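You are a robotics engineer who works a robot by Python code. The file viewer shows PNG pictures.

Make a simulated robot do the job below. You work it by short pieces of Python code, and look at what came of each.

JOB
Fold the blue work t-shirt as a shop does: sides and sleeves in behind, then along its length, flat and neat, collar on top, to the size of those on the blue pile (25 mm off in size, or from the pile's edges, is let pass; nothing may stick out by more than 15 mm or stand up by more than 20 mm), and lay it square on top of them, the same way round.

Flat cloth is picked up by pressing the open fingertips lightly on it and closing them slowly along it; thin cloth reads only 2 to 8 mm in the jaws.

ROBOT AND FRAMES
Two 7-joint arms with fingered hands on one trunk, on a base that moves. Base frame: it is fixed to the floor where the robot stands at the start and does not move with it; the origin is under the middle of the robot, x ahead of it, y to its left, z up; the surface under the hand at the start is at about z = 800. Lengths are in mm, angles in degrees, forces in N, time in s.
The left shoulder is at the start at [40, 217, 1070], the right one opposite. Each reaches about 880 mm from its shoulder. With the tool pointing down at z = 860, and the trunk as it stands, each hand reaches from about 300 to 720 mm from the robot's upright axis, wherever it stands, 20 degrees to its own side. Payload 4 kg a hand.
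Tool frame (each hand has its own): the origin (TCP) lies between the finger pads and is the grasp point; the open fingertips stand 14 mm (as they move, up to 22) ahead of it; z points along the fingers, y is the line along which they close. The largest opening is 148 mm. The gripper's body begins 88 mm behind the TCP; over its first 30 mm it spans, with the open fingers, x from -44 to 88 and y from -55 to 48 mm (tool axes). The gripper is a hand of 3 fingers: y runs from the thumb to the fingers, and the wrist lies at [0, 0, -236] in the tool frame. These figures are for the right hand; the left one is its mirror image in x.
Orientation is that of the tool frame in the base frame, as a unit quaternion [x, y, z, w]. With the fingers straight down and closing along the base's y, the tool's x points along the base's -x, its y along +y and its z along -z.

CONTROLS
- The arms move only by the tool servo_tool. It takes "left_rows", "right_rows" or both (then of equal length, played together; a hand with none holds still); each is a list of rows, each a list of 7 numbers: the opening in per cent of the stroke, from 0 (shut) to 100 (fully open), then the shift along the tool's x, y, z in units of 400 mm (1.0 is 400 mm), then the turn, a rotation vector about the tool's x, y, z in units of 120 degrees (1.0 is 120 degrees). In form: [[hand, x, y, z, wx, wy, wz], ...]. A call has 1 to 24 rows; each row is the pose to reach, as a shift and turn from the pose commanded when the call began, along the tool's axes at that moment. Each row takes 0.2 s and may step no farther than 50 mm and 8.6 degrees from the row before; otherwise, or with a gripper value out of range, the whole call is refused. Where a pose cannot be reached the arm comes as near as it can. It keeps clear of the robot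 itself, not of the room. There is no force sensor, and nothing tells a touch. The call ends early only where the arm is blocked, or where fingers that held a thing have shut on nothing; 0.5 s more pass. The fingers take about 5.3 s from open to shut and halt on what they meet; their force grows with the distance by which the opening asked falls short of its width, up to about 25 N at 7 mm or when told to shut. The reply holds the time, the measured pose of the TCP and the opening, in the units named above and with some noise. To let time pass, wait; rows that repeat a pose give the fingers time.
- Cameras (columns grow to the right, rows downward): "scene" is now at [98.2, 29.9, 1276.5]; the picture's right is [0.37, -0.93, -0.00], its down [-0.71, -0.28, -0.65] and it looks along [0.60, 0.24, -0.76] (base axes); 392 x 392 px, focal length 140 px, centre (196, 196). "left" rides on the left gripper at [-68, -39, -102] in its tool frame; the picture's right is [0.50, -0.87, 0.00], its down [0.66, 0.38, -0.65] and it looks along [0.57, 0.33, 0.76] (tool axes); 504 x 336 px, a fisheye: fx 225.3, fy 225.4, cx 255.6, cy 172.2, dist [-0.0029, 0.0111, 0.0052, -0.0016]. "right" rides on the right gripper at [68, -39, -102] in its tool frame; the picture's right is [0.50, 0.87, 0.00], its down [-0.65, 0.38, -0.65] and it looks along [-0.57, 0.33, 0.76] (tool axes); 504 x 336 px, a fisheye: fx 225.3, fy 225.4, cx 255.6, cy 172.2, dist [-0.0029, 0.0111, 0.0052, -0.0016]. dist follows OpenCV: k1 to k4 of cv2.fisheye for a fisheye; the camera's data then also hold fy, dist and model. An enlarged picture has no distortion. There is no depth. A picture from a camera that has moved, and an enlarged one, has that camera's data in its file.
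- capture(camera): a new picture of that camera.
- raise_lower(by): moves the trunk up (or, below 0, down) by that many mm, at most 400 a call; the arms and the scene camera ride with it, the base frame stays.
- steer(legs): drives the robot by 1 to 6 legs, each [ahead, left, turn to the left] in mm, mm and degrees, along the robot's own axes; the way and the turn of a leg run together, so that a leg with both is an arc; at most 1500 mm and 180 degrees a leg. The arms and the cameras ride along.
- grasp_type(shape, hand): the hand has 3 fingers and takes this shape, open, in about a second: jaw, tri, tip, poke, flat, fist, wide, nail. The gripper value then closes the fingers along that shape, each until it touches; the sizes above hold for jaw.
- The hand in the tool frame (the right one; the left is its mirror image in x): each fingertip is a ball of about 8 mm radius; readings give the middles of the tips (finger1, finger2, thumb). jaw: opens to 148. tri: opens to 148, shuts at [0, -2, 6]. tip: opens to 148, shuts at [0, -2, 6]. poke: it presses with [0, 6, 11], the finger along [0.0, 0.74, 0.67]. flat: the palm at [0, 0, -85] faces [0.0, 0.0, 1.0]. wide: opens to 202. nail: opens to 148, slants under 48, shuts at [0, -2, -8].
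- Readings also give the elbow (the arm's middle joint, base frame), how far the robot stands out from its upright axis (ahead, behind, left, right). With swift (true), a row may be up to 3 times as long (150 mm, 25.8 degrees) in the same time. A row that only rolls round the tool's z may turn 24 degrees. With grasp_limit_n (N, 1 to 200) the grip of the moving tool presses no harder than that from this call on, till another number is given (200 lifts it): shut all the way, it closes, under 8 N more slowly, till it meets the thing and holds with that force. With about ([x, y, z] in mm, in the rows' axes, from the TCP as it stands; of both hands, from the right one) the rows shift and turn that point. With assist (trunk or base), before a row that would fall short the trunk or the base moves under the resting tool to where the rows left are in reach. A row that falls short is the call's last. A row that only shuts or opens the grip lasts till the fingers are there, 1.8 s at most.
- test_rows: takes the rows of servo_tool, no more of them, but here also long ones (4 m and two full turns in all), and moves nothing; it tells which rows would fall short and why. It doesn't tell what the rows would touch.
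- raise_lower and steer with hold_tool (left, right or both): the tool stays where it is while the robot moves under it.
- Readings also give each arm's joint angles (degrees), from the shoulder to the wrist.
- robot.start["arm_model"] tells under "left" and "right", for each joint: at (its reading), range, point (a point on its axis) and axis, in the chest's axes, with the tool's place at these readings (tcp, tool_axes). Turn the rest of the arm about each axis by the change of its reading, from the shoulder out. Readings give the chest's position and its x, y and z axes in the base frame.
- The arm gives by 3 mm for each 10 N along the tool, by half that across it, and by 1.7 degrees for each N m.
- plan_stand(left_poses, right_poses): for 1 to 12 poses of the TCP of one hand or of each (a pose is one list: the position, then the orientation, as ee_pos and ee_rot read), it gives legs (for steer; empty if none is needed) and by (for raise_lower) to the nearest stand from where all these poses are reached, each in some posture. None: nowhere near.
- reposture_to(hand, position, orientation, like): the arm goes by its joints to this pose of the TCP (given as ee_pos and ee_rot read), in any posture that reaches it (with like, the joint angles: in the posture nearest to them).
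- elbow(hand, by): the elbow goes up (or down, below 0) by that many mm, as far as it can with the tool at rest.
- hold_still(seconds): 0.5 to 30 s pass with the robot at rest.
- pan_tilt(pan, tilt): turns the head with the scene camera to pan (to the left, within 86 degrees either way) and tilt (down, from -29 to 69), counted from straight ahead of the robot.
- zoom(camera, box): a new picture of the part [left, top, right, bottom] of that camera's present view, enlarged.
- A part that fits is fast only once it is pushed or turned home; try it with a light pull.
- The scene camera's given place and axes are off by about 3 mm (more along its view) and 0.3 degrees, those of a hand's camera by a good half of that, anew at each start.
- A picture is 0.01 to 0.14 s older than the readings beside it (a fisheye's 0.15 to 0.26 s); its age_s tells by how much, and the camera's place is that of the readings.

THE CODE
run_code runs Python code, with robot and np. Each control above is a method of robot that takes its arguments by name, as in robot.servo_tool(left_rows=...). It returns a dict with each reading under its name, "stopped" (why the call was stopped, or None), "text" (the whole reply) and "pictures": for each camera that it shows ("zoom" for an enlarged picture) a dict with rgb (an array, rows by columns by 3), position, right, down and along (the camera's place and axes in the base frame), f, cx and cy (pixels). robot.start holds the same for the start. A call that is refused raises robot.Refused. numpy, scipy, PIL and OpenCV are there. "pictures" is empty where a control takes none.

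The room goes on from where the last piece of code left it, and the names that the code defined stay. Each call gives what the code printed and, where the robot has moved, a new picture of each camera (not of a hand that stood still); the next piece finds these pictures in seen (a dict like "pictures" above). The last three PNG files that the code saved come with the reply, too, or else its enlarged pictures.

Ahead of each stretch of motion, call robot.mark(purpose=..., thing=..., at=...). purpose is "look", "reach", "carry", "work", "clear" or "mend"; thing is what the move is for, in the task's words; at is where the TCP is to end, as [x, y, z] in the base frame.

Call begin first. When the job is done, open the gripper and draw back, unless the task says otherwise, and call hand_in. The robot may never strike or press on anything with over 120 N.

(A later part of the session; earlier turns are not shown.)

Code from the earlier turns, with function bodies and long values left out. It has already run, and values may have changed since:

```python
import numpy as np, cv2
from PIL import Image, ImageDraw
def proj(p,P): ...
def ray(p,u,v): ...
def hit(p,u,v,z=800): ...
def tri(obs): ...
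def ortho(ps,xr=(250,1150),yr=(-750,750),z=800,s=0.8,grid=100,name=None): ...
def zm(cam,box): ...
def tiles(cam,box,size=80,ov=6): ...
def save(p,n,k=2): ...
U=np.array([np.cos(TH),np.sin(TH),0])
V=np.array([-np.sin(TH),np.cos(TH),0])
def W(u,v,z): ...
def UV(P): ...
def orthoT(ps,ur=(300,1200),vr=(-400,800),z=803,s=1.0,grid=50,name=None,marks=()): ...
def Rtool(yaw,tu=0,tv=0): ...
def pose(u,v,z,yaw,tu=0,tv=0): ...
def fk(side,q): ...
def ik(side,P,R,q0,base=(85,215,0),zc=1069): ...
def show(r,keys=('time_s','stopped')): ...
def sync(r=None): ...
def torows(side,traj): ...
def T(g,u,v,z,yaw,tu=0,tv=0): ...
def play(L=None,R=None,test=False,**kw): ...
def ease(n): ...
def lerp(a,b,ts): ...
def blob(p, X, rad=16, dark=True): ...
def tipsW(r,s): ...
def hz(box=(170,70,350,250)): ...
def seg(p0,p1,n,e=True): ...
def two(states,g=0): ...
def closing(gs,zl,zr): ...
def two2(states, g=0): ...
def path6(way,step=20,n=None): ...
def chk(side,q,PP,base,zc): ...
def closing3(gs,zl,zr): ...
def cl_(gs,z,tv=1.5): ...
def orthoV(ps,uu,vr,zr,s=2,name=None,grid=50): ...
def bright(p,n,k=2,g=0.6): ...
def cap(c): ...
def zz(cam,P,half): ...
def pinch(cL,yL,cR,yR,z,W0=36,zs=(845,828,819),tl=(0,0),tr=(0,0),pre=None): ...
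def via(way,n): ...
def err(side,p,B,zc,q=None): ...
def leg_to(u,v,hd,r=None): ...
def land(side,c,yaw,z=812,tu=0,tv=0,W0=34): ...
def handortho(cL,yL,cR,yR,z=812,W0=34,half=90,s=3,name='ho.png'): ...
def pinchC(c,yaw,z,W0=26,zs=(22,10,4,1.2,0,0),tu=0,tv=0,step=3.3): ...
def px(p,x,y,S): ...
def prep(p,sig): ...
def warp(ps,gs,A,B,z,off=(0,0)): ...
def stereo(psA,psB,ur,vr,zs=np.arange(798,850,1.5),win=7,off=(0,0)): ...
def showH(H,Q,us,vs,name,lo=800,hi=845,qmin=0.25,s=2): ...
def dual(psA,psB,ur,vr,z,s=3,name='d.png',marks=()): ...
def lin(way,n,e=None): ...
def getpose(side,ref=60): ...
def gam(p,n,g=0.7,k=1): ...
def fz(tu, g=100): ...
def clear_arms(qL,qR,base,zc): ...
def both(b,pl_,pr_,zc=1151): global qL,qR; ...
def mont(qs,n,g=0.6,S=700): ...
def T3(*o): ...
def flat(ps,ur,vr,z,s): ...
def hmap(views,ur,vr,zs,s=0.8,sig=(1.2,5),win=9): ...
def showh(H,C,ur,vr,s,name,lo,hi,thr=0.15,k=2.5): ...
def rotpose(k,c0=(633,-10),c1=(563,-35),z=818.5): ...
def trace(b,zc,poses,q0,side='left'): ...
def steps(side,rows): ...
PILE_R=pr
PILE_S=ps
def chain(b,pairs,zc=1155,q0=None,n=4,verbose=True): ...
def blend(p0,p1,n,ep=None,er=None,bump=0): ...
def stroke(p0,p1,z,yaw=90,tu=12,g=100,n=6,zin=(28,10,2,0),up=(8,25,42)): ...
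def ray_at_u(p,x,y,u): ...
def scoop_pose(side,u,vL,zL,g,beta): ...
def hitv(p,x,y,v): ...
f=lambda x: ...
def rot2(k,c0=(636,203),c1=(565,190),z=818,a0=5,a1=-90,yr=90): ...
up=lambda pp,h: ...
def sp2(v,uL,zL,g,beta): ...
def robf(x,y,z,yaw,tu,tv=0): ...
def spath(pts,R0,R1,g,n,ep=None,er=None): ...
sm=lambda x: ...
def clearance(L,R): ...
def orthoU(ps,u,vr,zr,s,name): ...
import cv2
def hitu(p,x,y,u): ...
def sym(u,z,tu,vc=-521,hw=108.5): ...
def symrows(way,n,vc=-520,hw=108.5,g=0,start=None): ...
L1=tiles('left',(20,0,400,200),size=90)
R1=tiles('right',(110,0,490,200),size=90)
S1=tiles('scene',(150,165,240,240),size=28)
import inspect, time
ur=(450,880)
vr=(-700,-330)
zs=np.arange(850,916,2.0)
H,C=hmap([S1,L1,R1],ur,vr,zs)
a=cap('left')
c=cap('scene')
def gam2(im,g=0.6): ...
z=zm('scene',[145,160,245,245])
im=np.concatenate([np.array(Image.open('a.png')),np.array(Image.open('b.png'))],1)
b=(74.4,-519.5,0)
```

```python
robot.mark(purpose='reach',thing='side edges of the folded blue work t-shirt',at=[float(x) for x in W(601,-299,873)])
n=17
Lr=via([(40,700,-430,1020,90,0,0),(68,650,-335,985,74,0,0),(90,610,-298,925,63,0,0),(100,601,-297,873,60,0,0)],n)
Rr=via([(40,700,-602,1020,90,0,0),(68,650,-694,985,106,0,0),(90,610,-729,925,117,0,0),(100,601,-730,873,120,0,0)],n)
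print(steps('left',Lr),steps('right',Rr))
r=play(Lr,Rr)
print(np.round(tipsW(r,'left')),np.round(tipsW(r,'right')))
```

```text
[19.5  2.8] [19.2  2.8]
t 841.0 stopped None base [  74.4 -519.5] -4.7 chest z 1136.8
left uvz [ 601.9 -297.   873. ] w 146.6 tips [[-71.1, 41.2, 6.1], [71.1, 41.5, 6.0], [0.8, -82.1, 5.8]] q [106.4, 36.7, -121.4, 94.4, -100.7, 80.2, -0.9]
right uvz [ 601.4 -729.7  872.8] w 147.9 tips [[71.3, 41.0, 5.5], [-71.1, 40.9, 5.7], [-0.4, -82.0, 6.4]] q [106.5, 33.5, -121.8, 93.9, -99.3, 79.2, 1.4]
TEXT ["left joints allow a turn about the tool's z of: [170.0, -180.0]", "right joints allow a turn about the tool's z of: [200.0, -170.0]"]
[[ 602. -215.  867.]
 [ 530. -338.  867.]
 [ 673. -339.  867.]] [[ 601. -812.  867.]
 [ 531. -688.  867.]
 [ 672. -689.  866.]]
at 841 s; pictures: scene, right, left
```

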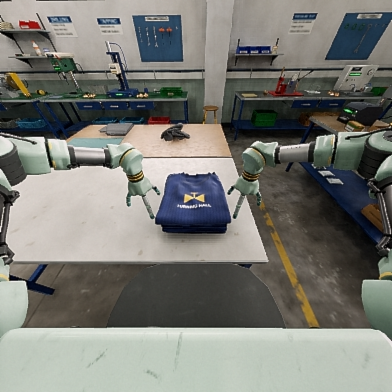

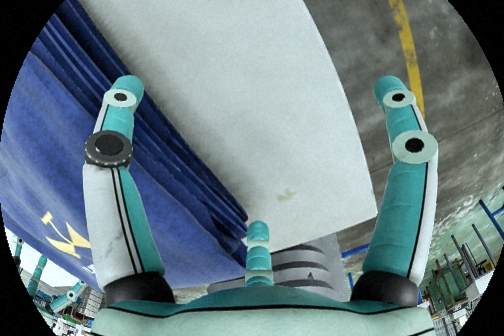

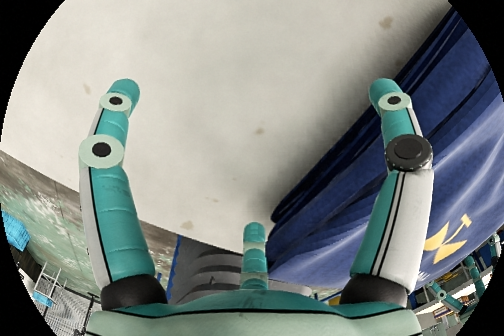

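```python
def look3(name='v.png'):
    s=zm('scene',[140,155,250,250]); l=zm('left',[230,0,504,320]); r_=zm('right',[0,0,280,320])
    ims=[cv2.resize(gam2(p['rgb'],0.62),None,fx=760/p['rgb'].shape[0],fy=760/p['rgb'].shape[0],interpolation=cv2.INTER_CUBIC) for p in (l,r_)]
    Image.fromarray(np.concatenate(ims,1)).save('v1.png')
    St=tiles('scene',[140,160,250,245],64)
    orthoT(St,(430,880),(-720,-310),880,2.0,25,'v2.png')
    Image.fromarray(gam2(np.array(Image.open('v2.png')),0.65)).save('v2.png')
    Image.fromarray(cv2.resize(gam2(s['rgb'],0.62),None,fx=2.4,fy=2.4,interpolation=cv2.INTER_CUBIC)).save('v3.png')
    return St
S2=look3()
```

```text
at 841 s; pictures: v1.png, v2.png, v3.png
```

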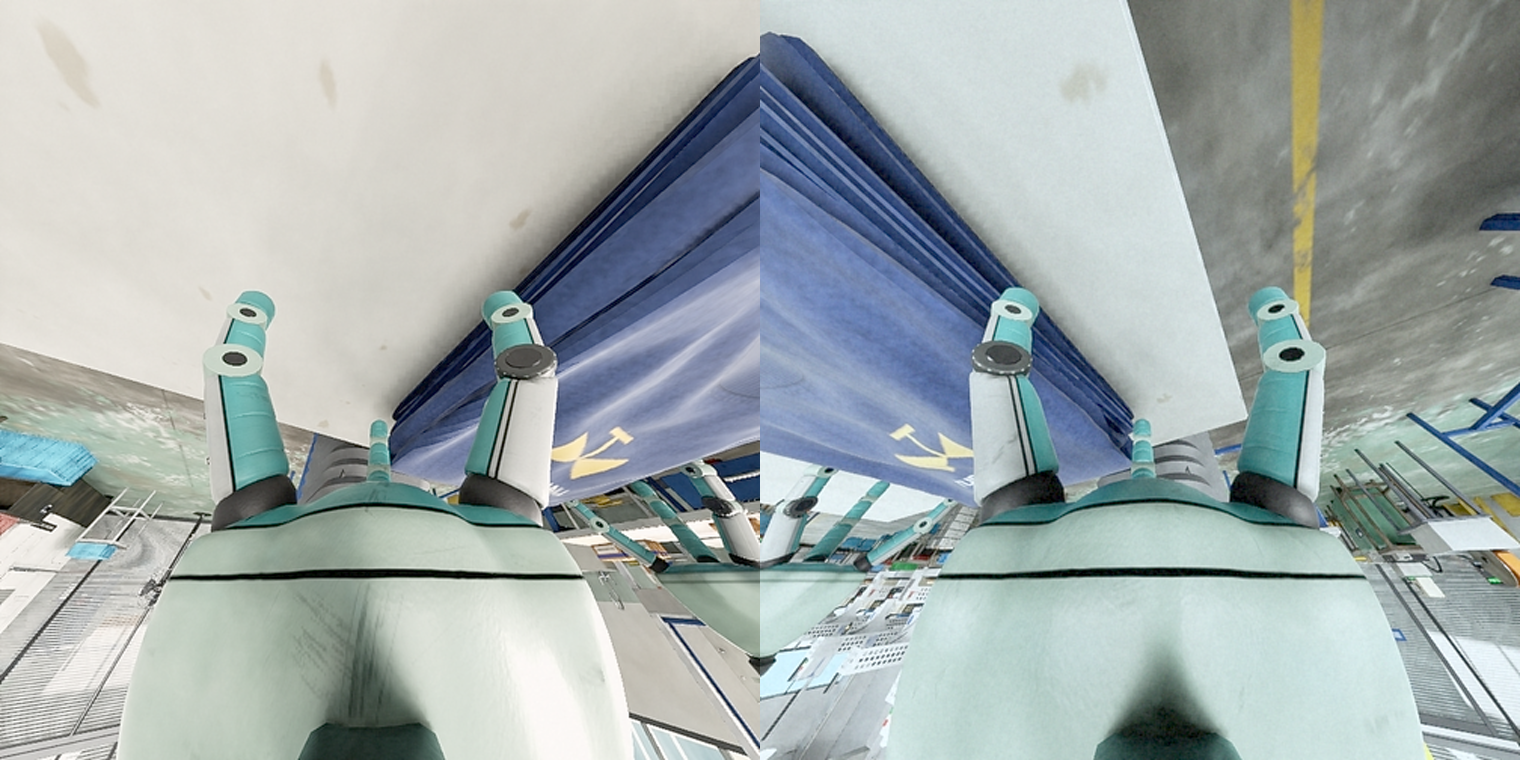

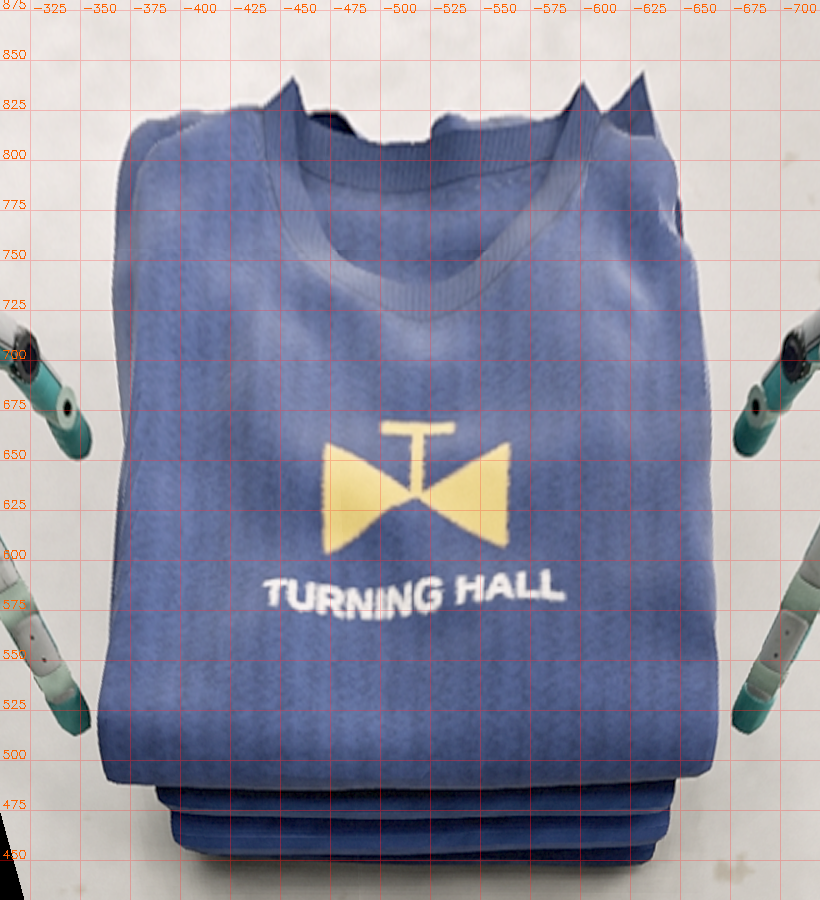

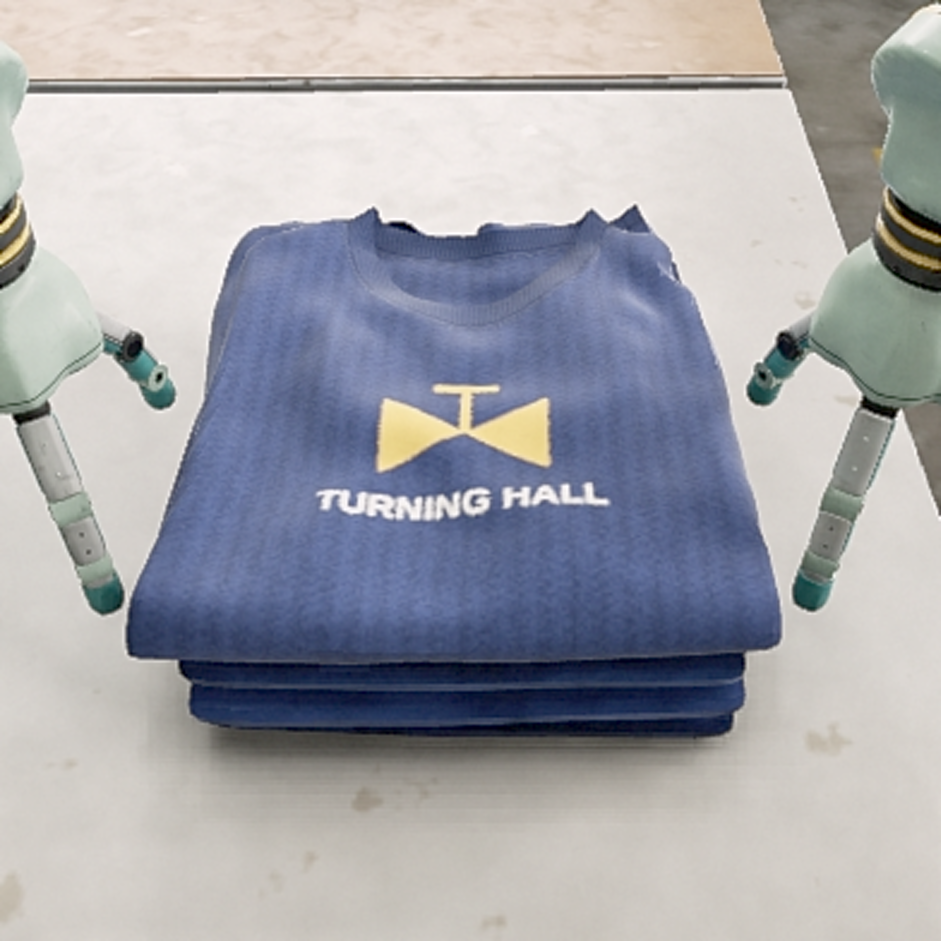

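```python
def orthoV(ps,v,ur,zr,s=3,name=None,grid=20):
    if isinstance(ps,dict): ps=[ps]
    us=ur[0]+np.arange(int((ur[1]-ur[0])*s))/s; zs=zr[1]-np.arange(int((zr[1]-zr[0])*s))/s
    Z,A=np.meshgrid(zs,us,indexing='ij'); P=A[...,None]*U+v*V+Z[...,None]*np.array([0,0,1.])
    out=np.zeros(A.shape+(3,),np.uint8)
    for p in ps:
        uv=(proj(p,P)-0.5).astype(np.float32); h,w=p['rgb'].shape[:2]
        im=cv2.remap(p['rgb'],uv[...,0],uv[...,1],cv2.INTER_CUBIC)
        m=(uv[...,0]>=1)&(uv[...,0]<=w-2)&(uv[...,1]>=1)&(uv[...,1]<=h-2)&(((P-np.array(p['position']))@np.array(p['along']))>0)
        out[m]=im[m]
    out=gam2(out,0.55); ov=out.copy()
    for z in np.arange(np.ceil(zr[0]/grid)*grid,zr[1],grid):
        y=int((zr[1]-z)*s); cv2.line(ov,(0,y),(out.shape[1],y),(255,0,0),1); cv2.putText(out,str(int(z)),(2,y-2),0,0.45,(255,60,0),1); cv2.putText(ov,str(int(z)),(2,y-2),0,0.45,(255,60,0),1)
    for u in np.arange(np.ceil(ur[0]/50)*50,ur[1],50):
        x=int((u-ur[0])*s); cv2.line(ov,(x,0),(x,out.shape[0]),(255,0,0),1); cv2.putText(out,str(int(u)),(x+2,12),0,0.45,(255,60,0),1); cv2.putText(ov,str(int(u)),(x+2,12),0,0.45,(255,60,0),1)
    out=cv2.addWeighted(ov,0.3,out,0.7,0)
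    if name: Image.fromarray(out).save(name)
    return out
L2=tiles('left',[240,0,504,310],100); R2=tiles('right',[0,0,270,310],100)
print(UV(np.array(L2[0]['position'])),UV(np.array(R2[0]['position'])))
a=orthoV(L2,-360,(470,860),(810,930),3.6); b=orthoV(R2,-667,(470,860),(810,930),3.6)
Image.fromarray(np.concatenate([a,b],0)).save('side.png')
```

```text
[ 669.4 -257.4  975.4] [ 669.5 -770.5  975.6]
at 841 s; pictures: side.png
```

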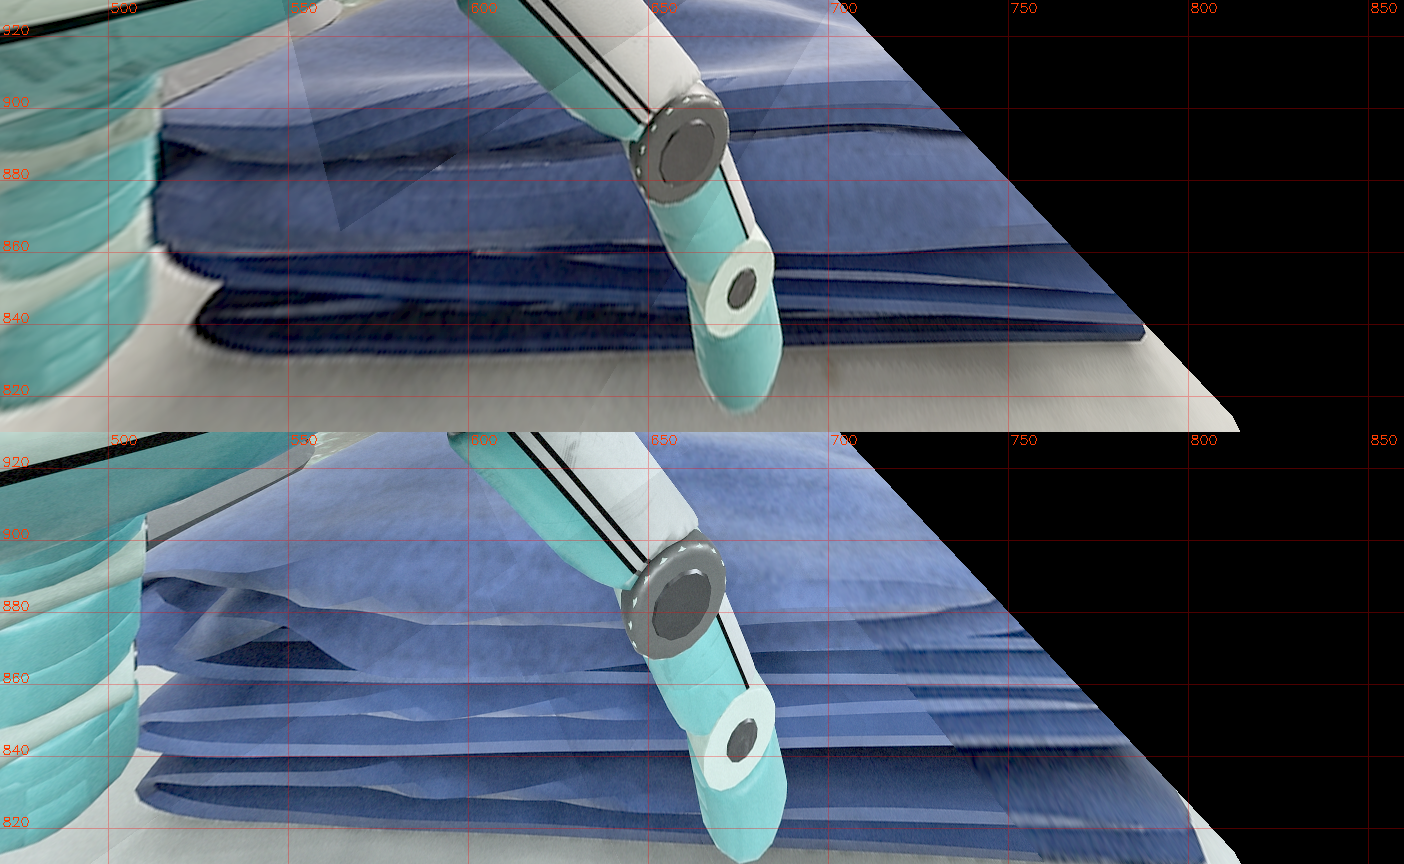

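```python
robot.mark(purpose='work',thing='blue work t-shirt: pat the sides in to the pile width',at=[float(x) for x in W(601,-330,873.5)])
n=12
Lr=lin([(100,601,-297,873,60,0,0),(100,600,-305,872.5,60,0,7),(100,600,-318,873,60,0,8),(100,600,-330,873.5,60,0,8)],n)
Rr=lin([(100,601,-730,873,120,0,0),(100,600,-722,872.5,120,0,-7),(100,600,-711,873,120,0,-8),(100,600,-702,873.5,120,0,-8)],n)
print(steps('left',Lr),steps('right',Rr))
r=play(Lr,Rr)
print(np.round(tipsW(r,'left')),np.round(tipsW(r,'right')))
def look4(vl=-372,vr_=-660):
    Lx=tiles('left',[240,0,504,310],100); Rx=tiles('right',[0,0,270,310],100)
    a=orthoV(Lx,vl,(470,860),(810,930),3.6); b=orthoV(Rx,vr_,(470,860),(810,930),3.6)
    Image.fromarray(np.concatenate([a,b],0)).save('v1.png')
    St=tiles('scene',[140,160,250,245],64)
    orthoT(St,(430,880),(-720,-310),880,2.0,25,'v2.png')
    Image.fromarray(gam2(np.array(Image.open('v2.png')),0.65)).save('v2.png')
    s=zm('scene',[140,155,250,250])
    Image.fromarray(cv2.resize(gam2(s['rgb'],0.62),None,fx=2.4,fy=2.4,interpolation=cv2.INTER_CUBIC)).save('v3.png')
    return St,Lx,Rx
S3,L3,R3=look4()
```

```text
[3.5 2.4] [2.9 2.4]
t 844.0 stopped None base [  74.4 -519.5] -4.6 chest z 1136.8
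left uvz [ 600.7 -328.4  873.2] w 146.9 tips [[-71.1, 41.2, 6.1], [70.0, 41.7, 6.2], [0.4, -80.2, 7.3]] q [107.3, 27.6, -123.5, 93.5, -104.0, 85.1, 5.6]
right uvz [ 601.  -702.2  873. ] w 147.2 tips [[71.3, 41.0, 5.5], [-71.1, 40.9, 5.7], [0.4, -81.6, 5.3]] q [107.6, 24.7, -124.1, 92.7, -102.4, 84.0, 6.9]
TEXT ["left joints allow a turn about the tool's z of: [170.0, -200.0]", "right joints allow a turn about the tool's z of: [170.0, -170.0]"]
[[ 600. -246.  879.]
 [ 530. -367.  862.]
 [ 670. -367.  860.]] [[ 601. -784.  879.]
 [ 530. -662.  862.]
 [ 672. -663.  862.]]
at 845 s; pictures: scene, right, left, v1.png, v2.png, v3.png
```

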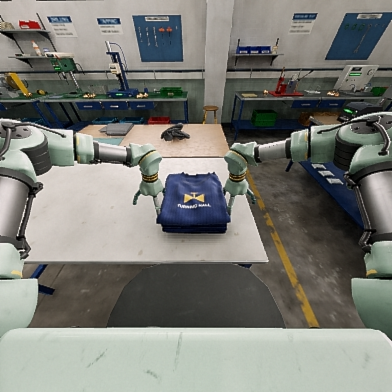

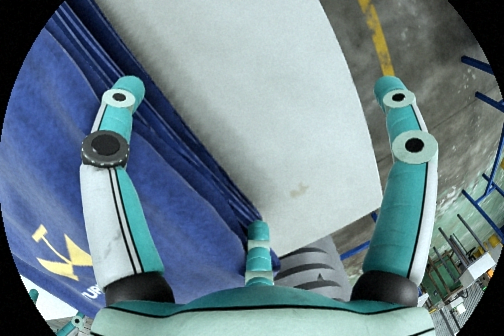

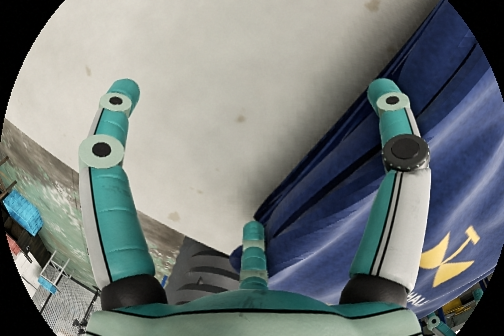

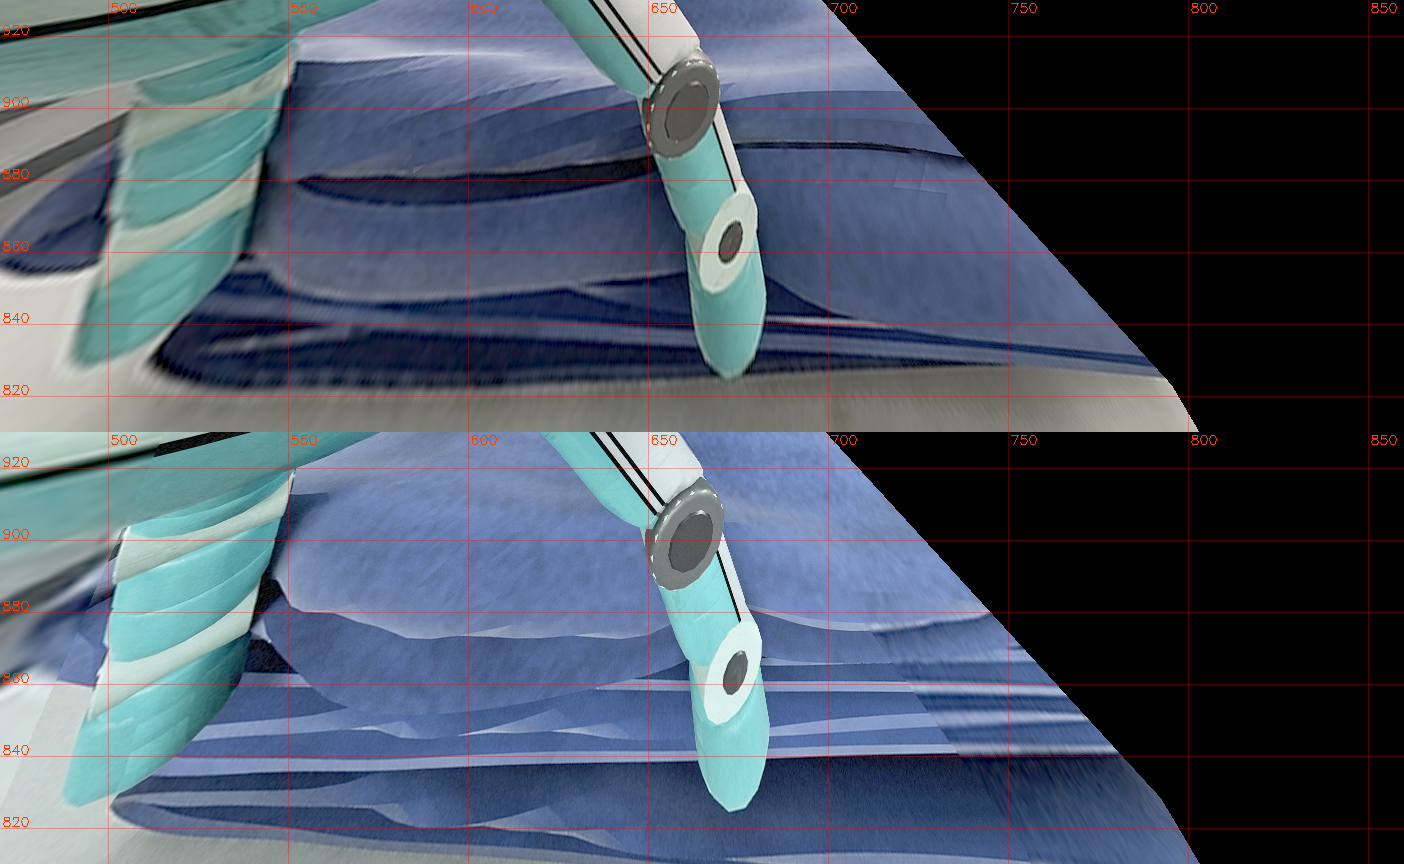

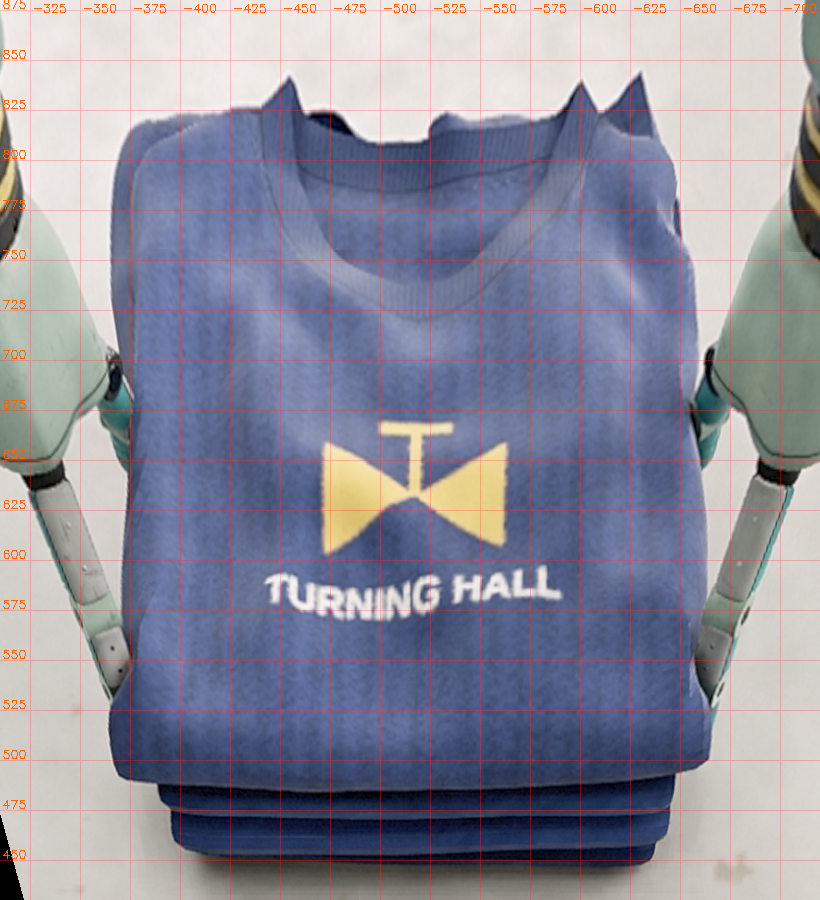

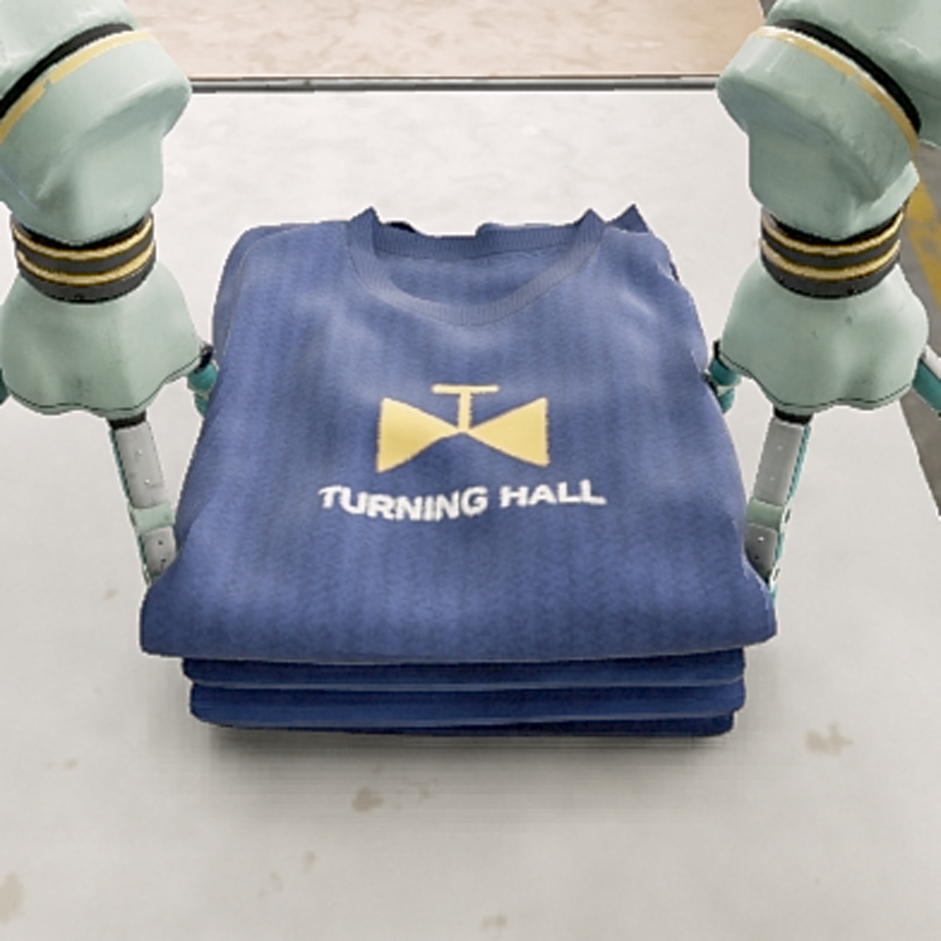

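```python
robot.mark(purpose='clear',thing='blue work t-shirt sides',at=[float(x) for x in W(600,-303,876)])
n=6
Lr=lin([(100,600,-330,873.5,60,0,8),(100,600,-317,874,60,0,8),(100,600,-303,875,60,0,8)],n)
Rr=lin([(100,600,-702,873.5,120,0,-8),(100,600,-713,874,120,0,-8),(100,600,-724,875,120,0,-8)],n)
r=play(Lr,Rr)
print(np.round(tipsW(r,'left')),np.round(tipsW(r,'right')))
S4,L4,R4=look4(-360,-667)
def edges(St,us=(500,520,550,580,610,640,670,700,730,760,790),z=880):
    im=orthoT(St,(430,880),(-720,-310),z,2.0,0).astype(float)
    bl=(im[...,2]-im[...,0])/(im.sum(2)+20)
    out=[]
    for u_ in us:
        row=bl[int((880-u_)*2)-2:int((880-u_)*2)+3].mean(0); lum=im[int((880-u_)*2)-2:int((880-u_)*2)+3].mean((0,2))
        g=im[int((880-u_)*2)-2:int((880-u_)*2)+3,:,1].mean(0)
        c=410; j=c-170
        while j>0 and g[j]<125: j-=1
        k=c+170
        while k<819 and g[k]<125: k+=1
        out.append((u_,-310-j/2,-310-k/2,(k-j)/2))
    return np.array(out)
e2=edges(S2); e4=edges(S4); print(np.c_[e2,e4[:,1:]])
```

```text
t 846.6 stopped None base [  74.4 -519.5] -4.7 chest z 1136.8
left uvz [ 600.7 -303.4  875.4] w 146.9 tips [[-71.1, 41.2, 6.1], [71.7, 41.0, 6.1], [1.0, -83.0, 5.8]] q [108.1, 30.8, -124.4, 94.2, -104.2, 84.8, 2.7]
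right uvz [ 600.8 -723.6  874.2] w 147.7 tips [[71.3, 41.0, 5.5], [-71.1, 40.9, 5.7], [-0.4, -82.0, 6.3]] q [108.2, 27.3, -124.9, 93.4, -102.6, 83.7, 4.7]
TEXT ["left joints allow a turn about the tool's z of: [170.0, -200.0]", "right joints allow a turn about the tool's z of: [200.0, -170.0]"]
[[ 601. -221.  881.]
 [ 529. -344.  864.]
 [ 672. -345.  864.]] [[ 601. -806.  880.]
 [ 530. -684.  863.]
 [ 672. -683.  862.]]
[[ 500.  -360.  -667.   307.  -362.5 -665.5  303. ]
 [ 520.  -358.  -669.5  311.5 -343.  -668.   325. ]
 [ 550.  -362.  -669.   307.  -366.  -665.   299. ]
 [ 580.  -364.5 -668.   303.5 -367.  -665.5  298.5]
 [ 610.  -366.5 -666.   299.5 -368.  -664.   296. ]
 [ 640.  -369.  -665.   296.  -370.5 -663.   292.5]
 [ 670.  -370.5 -665.5  295.  -373.5 -662.5  289. ]
 [ 700.  -367.5 -662.5  295.  -368.5 -661.   292.5]
 [ 730.  -365.5 -659.5  294.  -365.5 -658.5  293. ]
 [ 760.  -367.  -651.5  284.5 -365.5 -651.   285.5]
 [ 790.  -368.5 -648.5  280.  -367.  -647.5  280.5]]
at 847 s; pictures: scene, right, left, v1.png, v2.png, v3.png
```

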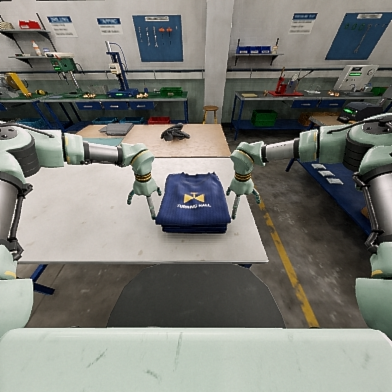

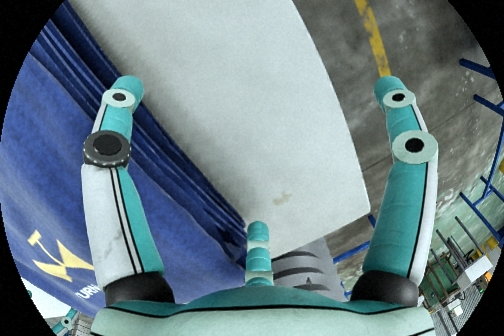

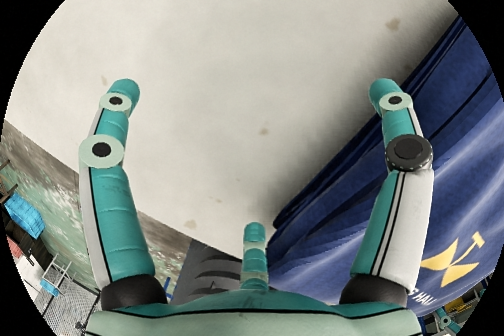

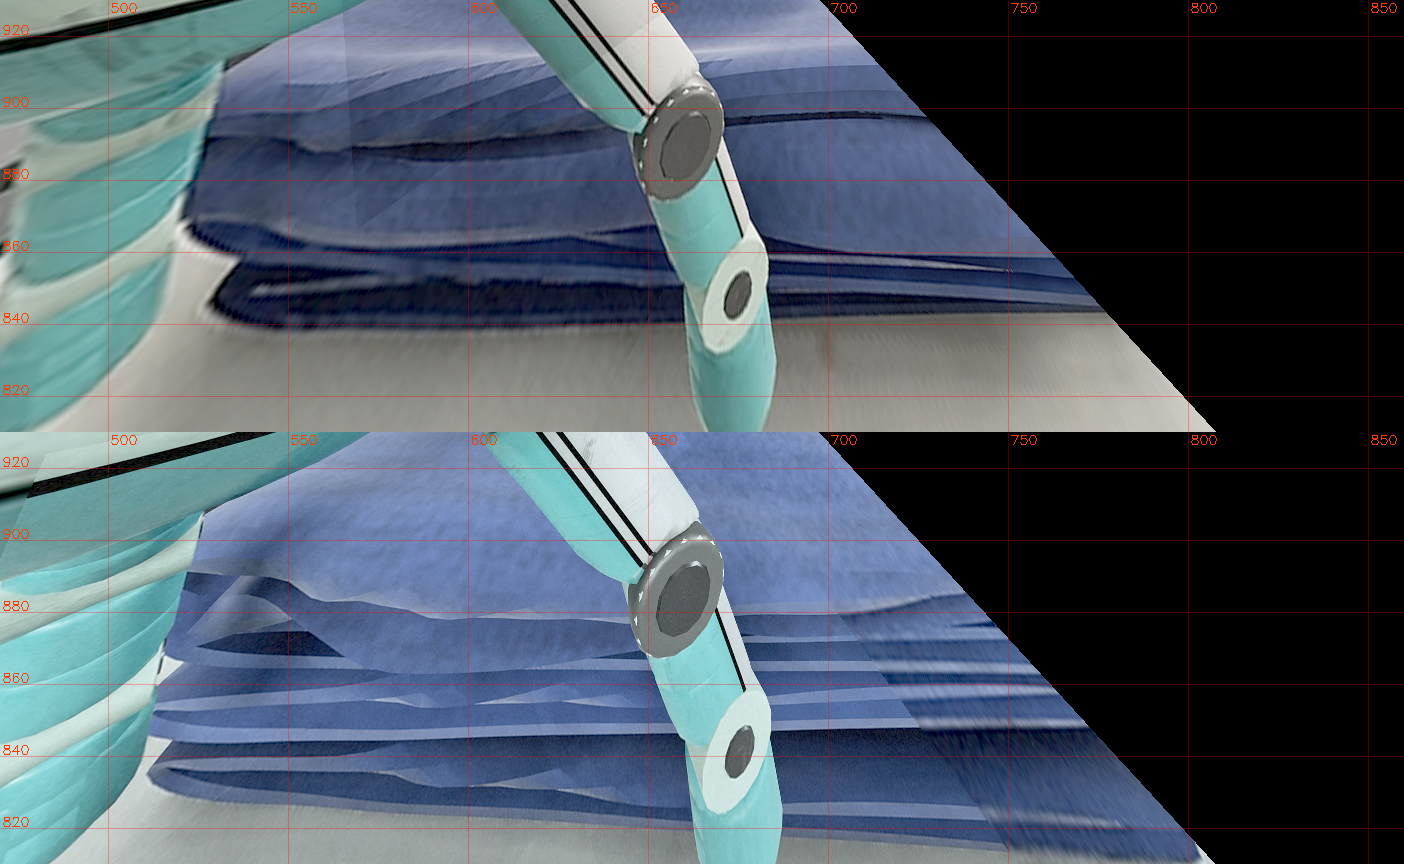

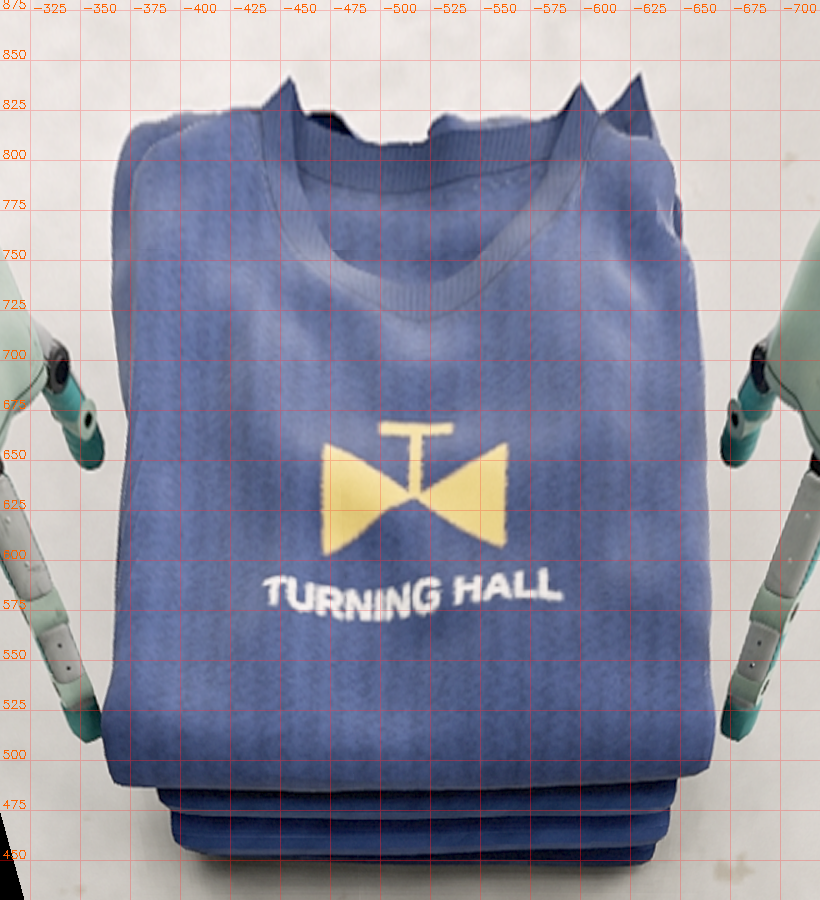

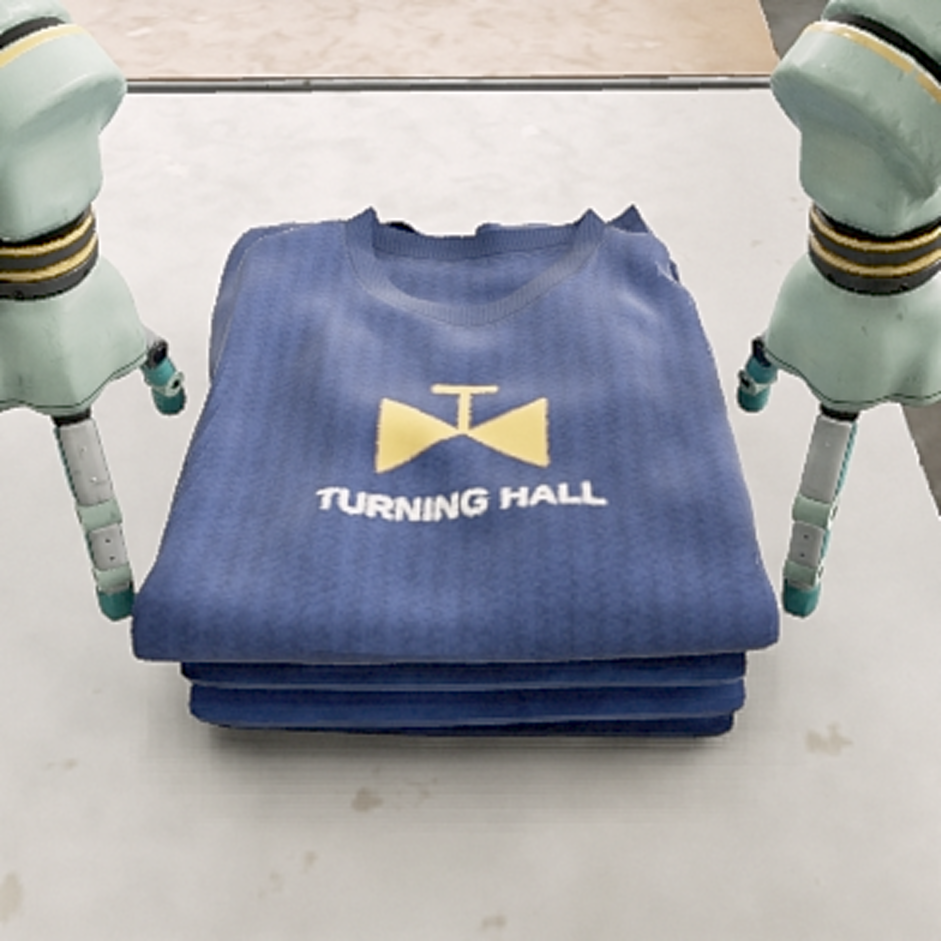

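```python
robot.mark(purpose='work',thing='blue work t-shirt: pat the sides in at the crease',at=[float(x) for x in W(580,-339,880.5)])
n=16
Lr=lin([(100,600,-303,875,60,0,8),(100,582,-304,874,60,0,8),(100,580,-320,874.5,60,0,8),(100,580,-330,879,60,0,8),(100,580,-339,880.5,60,0,8)],n)
Rr=lin([(100,600,-724,875,120,0,-8),(100,582,-723,875,120,0,-8),(100,580,-711,875.5,120,0,-8),(100,580,-702,880,120,0,-8),(100,580,-693,881.5,120,0,-8)],n)
print(steps('left',Lr),steps('right',Rr))
r=play(Lr,Rr)
print(np.round(tipsW(r,'left')),np.round(tipsW(r,'right')))
S5,L5,R5=look4(-375,-655)
```

```text
[6.3 0. ] [6.3 0. ]
t 850.4 stopped None base [  74.4 -519.4] -4.6 chest z 1136.8
left uvz [ 580.1 -337.9  882. ] w 147.9 tips [[-71.1, 41.2, 6.1], [69.4, 40.7, 6.0], [-0.8, -83.1, 6.3]] q [108.6, 28.2, -122.5, 98.8, -104.9, 85.7, 10.2]
right uvz [ 580.5 -692.3  882.1] w 147.7 tips [[71.3, 41.0, 5.5], [-71.0, 41.7, 6.3], [0.1, -83.3, 4.9]] q [109.0, 25.2, -123.2, 97.7, -103.1, 84.6, 10.9]
TEXT ["left joints allow a turn about the tool's z of: [180.0, -190.0]", "right joints allow a turn about the tool's z of: [190.0, -180.0]"]
[[ 579. -256.  887.]
 [ 511. -377.  871.]
 [ 653. -377.  870.]] [[ 581. -774.  888.]
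 [ 509. -653.  870.]
 [ 653. -652.  871.]]
at 851 s; pictures: scene, right, left, v1.png, v2.png, v3.png
```

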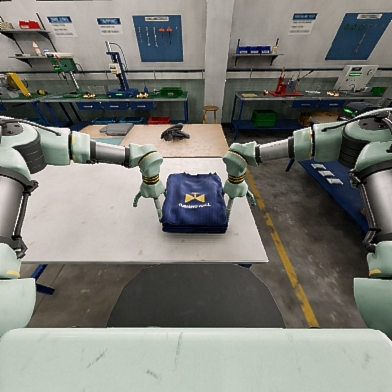

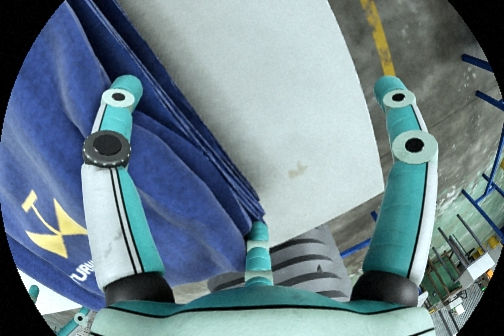

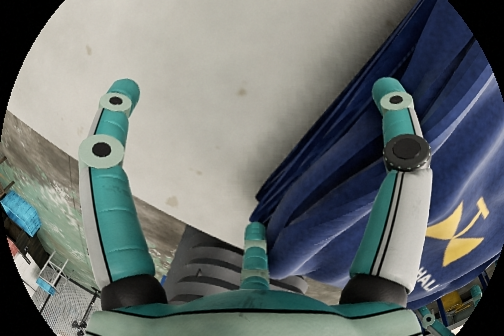

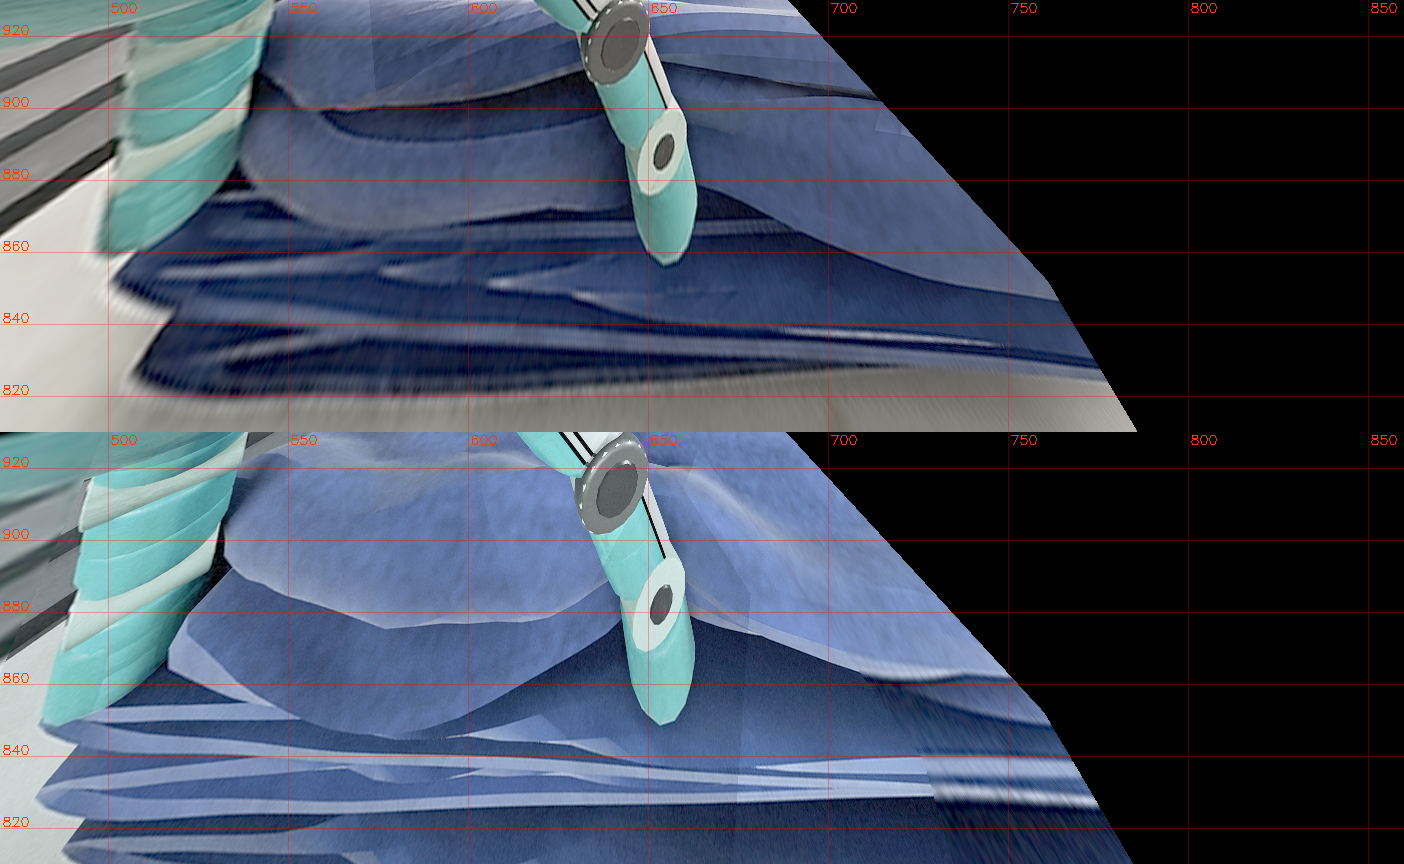

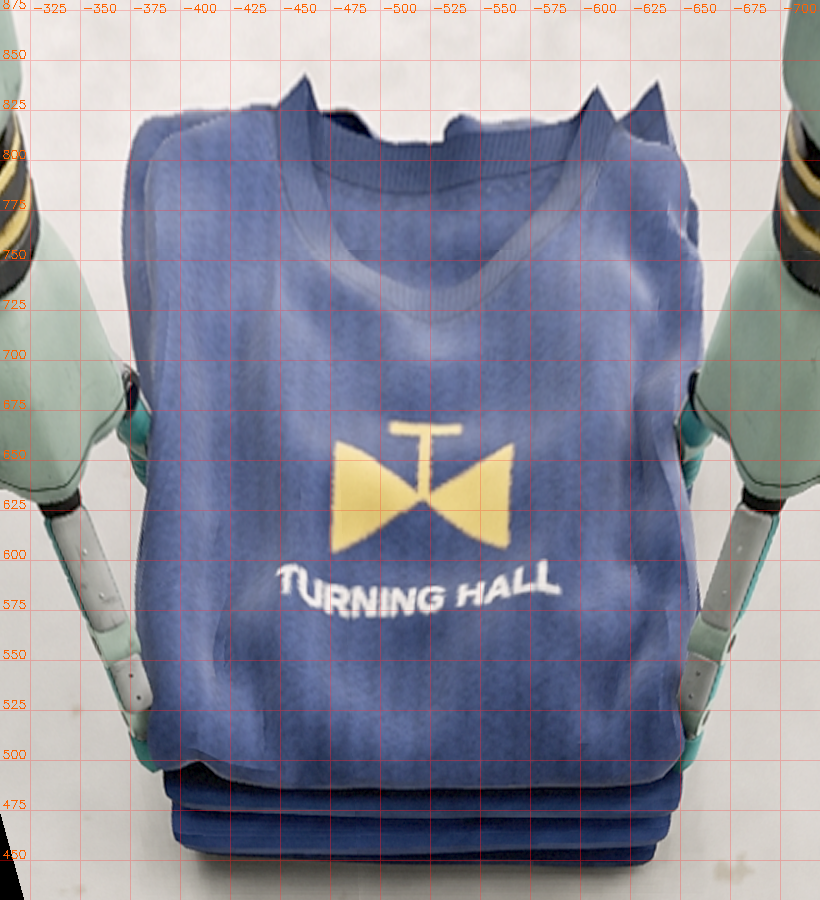

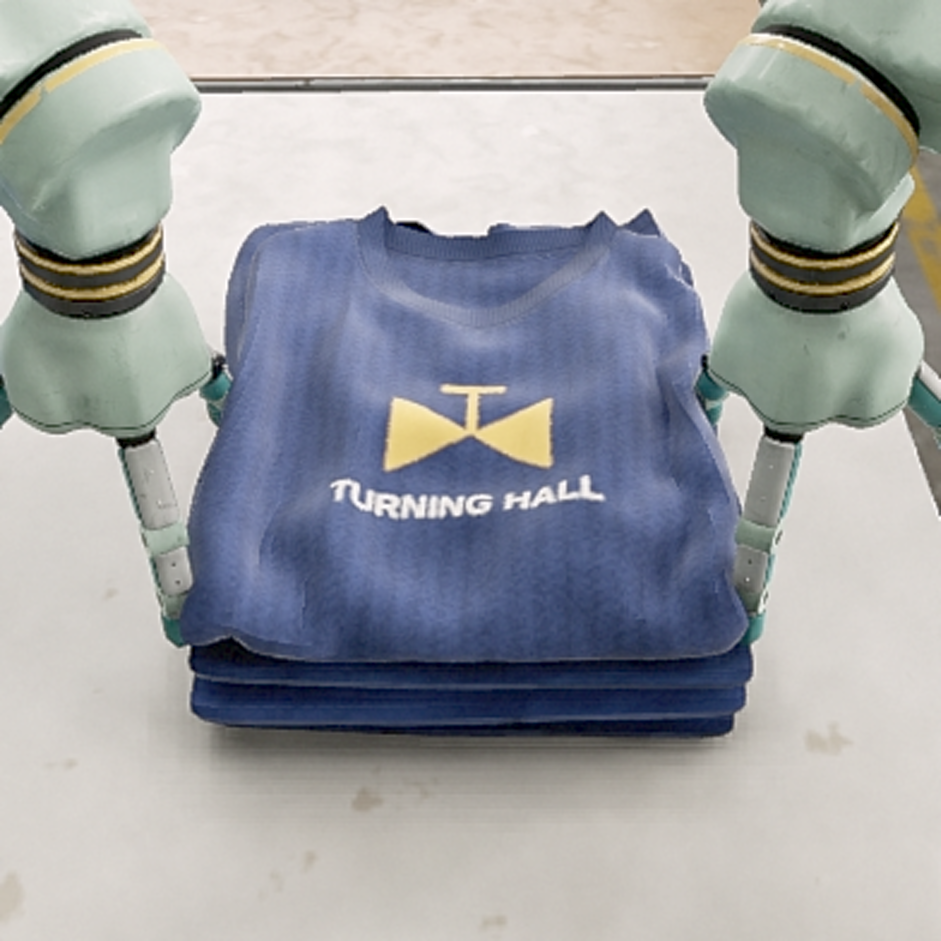

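```python
robot.mark(purpose='clear',thing='blue work t-shirt sides',at=[float(x) for x in W(580,-306,881)])
n=10
Lr=lin([(100,580,-339,880.5,60,0,8),(100,580,-326,881,60,0,8),(100,580,-306,881,60,0,8)],n)
Rr=lin([(100,580,-693,881.5,120,0,-8),(100,580,-706,882,120,0,-8),(100,580,-727,882,120,0,-8)],n)
r=play(Lr,Rr)
print(np.round(tipsW(r,'left')),np.round(tipsW(r,'right')))
S6,L6,R6=look4(-368,-667)
e6=edges(S6); print(np.c_[e2,e6[:,1:]])
```

```text
t 853.8 stopped None base [  74.4 -519.5] -4.7 chest z 1136.8
left uvz [ 580.9 -306.7  881.2] w 147.2 tips [[-71.1, 41.2, 6.1], [70.7, 42.4, 6.3], [-0.7, -82.4, 6.0]] q [109.4, 32.3, -124.0, 99.7, -105.6, 85.2, 6.6]
right uvz [ 580.7 -726.2  882. ] w 147.9 tips [[71.3, 41.0, 5.5], [-70.2, 40.3, 5.8], [-0.6, -82.7, 6.3]] q [109.9, 29.4, -124.7, 98.9, -103.8, 84.2, 7.8]
TEXT ["left joints allow a turn about the tool's z of: [180.0, -200.0]", "right joints allow a turn about the tool's z of: [200.0, -180.0]"]
[[ 581. -225.  886.]
 [ 509. -346.  869.]
 [ 653. -346.  870.]] [[ 581. -808.  888.]
 [ 511. -687.  871.]
 [ 652. -685.  870.]]
[[ 500.  -360.  -667.   307.  -372.  -660.   288. ]
 [ 520.  -358.  -669.5  311.5 -370.  -660.5  290.5]
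 [ 550.  -362.  -669.   307.  -372.  -663.   291. ]
 [ 580.  -364.5 -668.   303.5 -372.  -665.5  293.5]
 [ 610.  -366.5 -666.   299.5 -374.  -665.   291. ]
 [ 640.  -369.  -665.   296.  -377.5 -663.   285.5]
 [ 670.  -370.5 -665.5  295.  -378.  -665.   287. ]
 [ 700.  -367.5 -662.5  295.  -375.  -664.5  289.5]
 [ 730.  -365.5 -659.5  294.  -372.  -633.   261. ]
 [ 760.  -367.  -651.5  284.5 -371.5 -652.5  281. ]
 [ 790.  -368.5 -648.5  280.  -373.  -654.5  281.5]]
at 854 s; pictures: scene, right, left, v1.png, v2.png, v3.png
```

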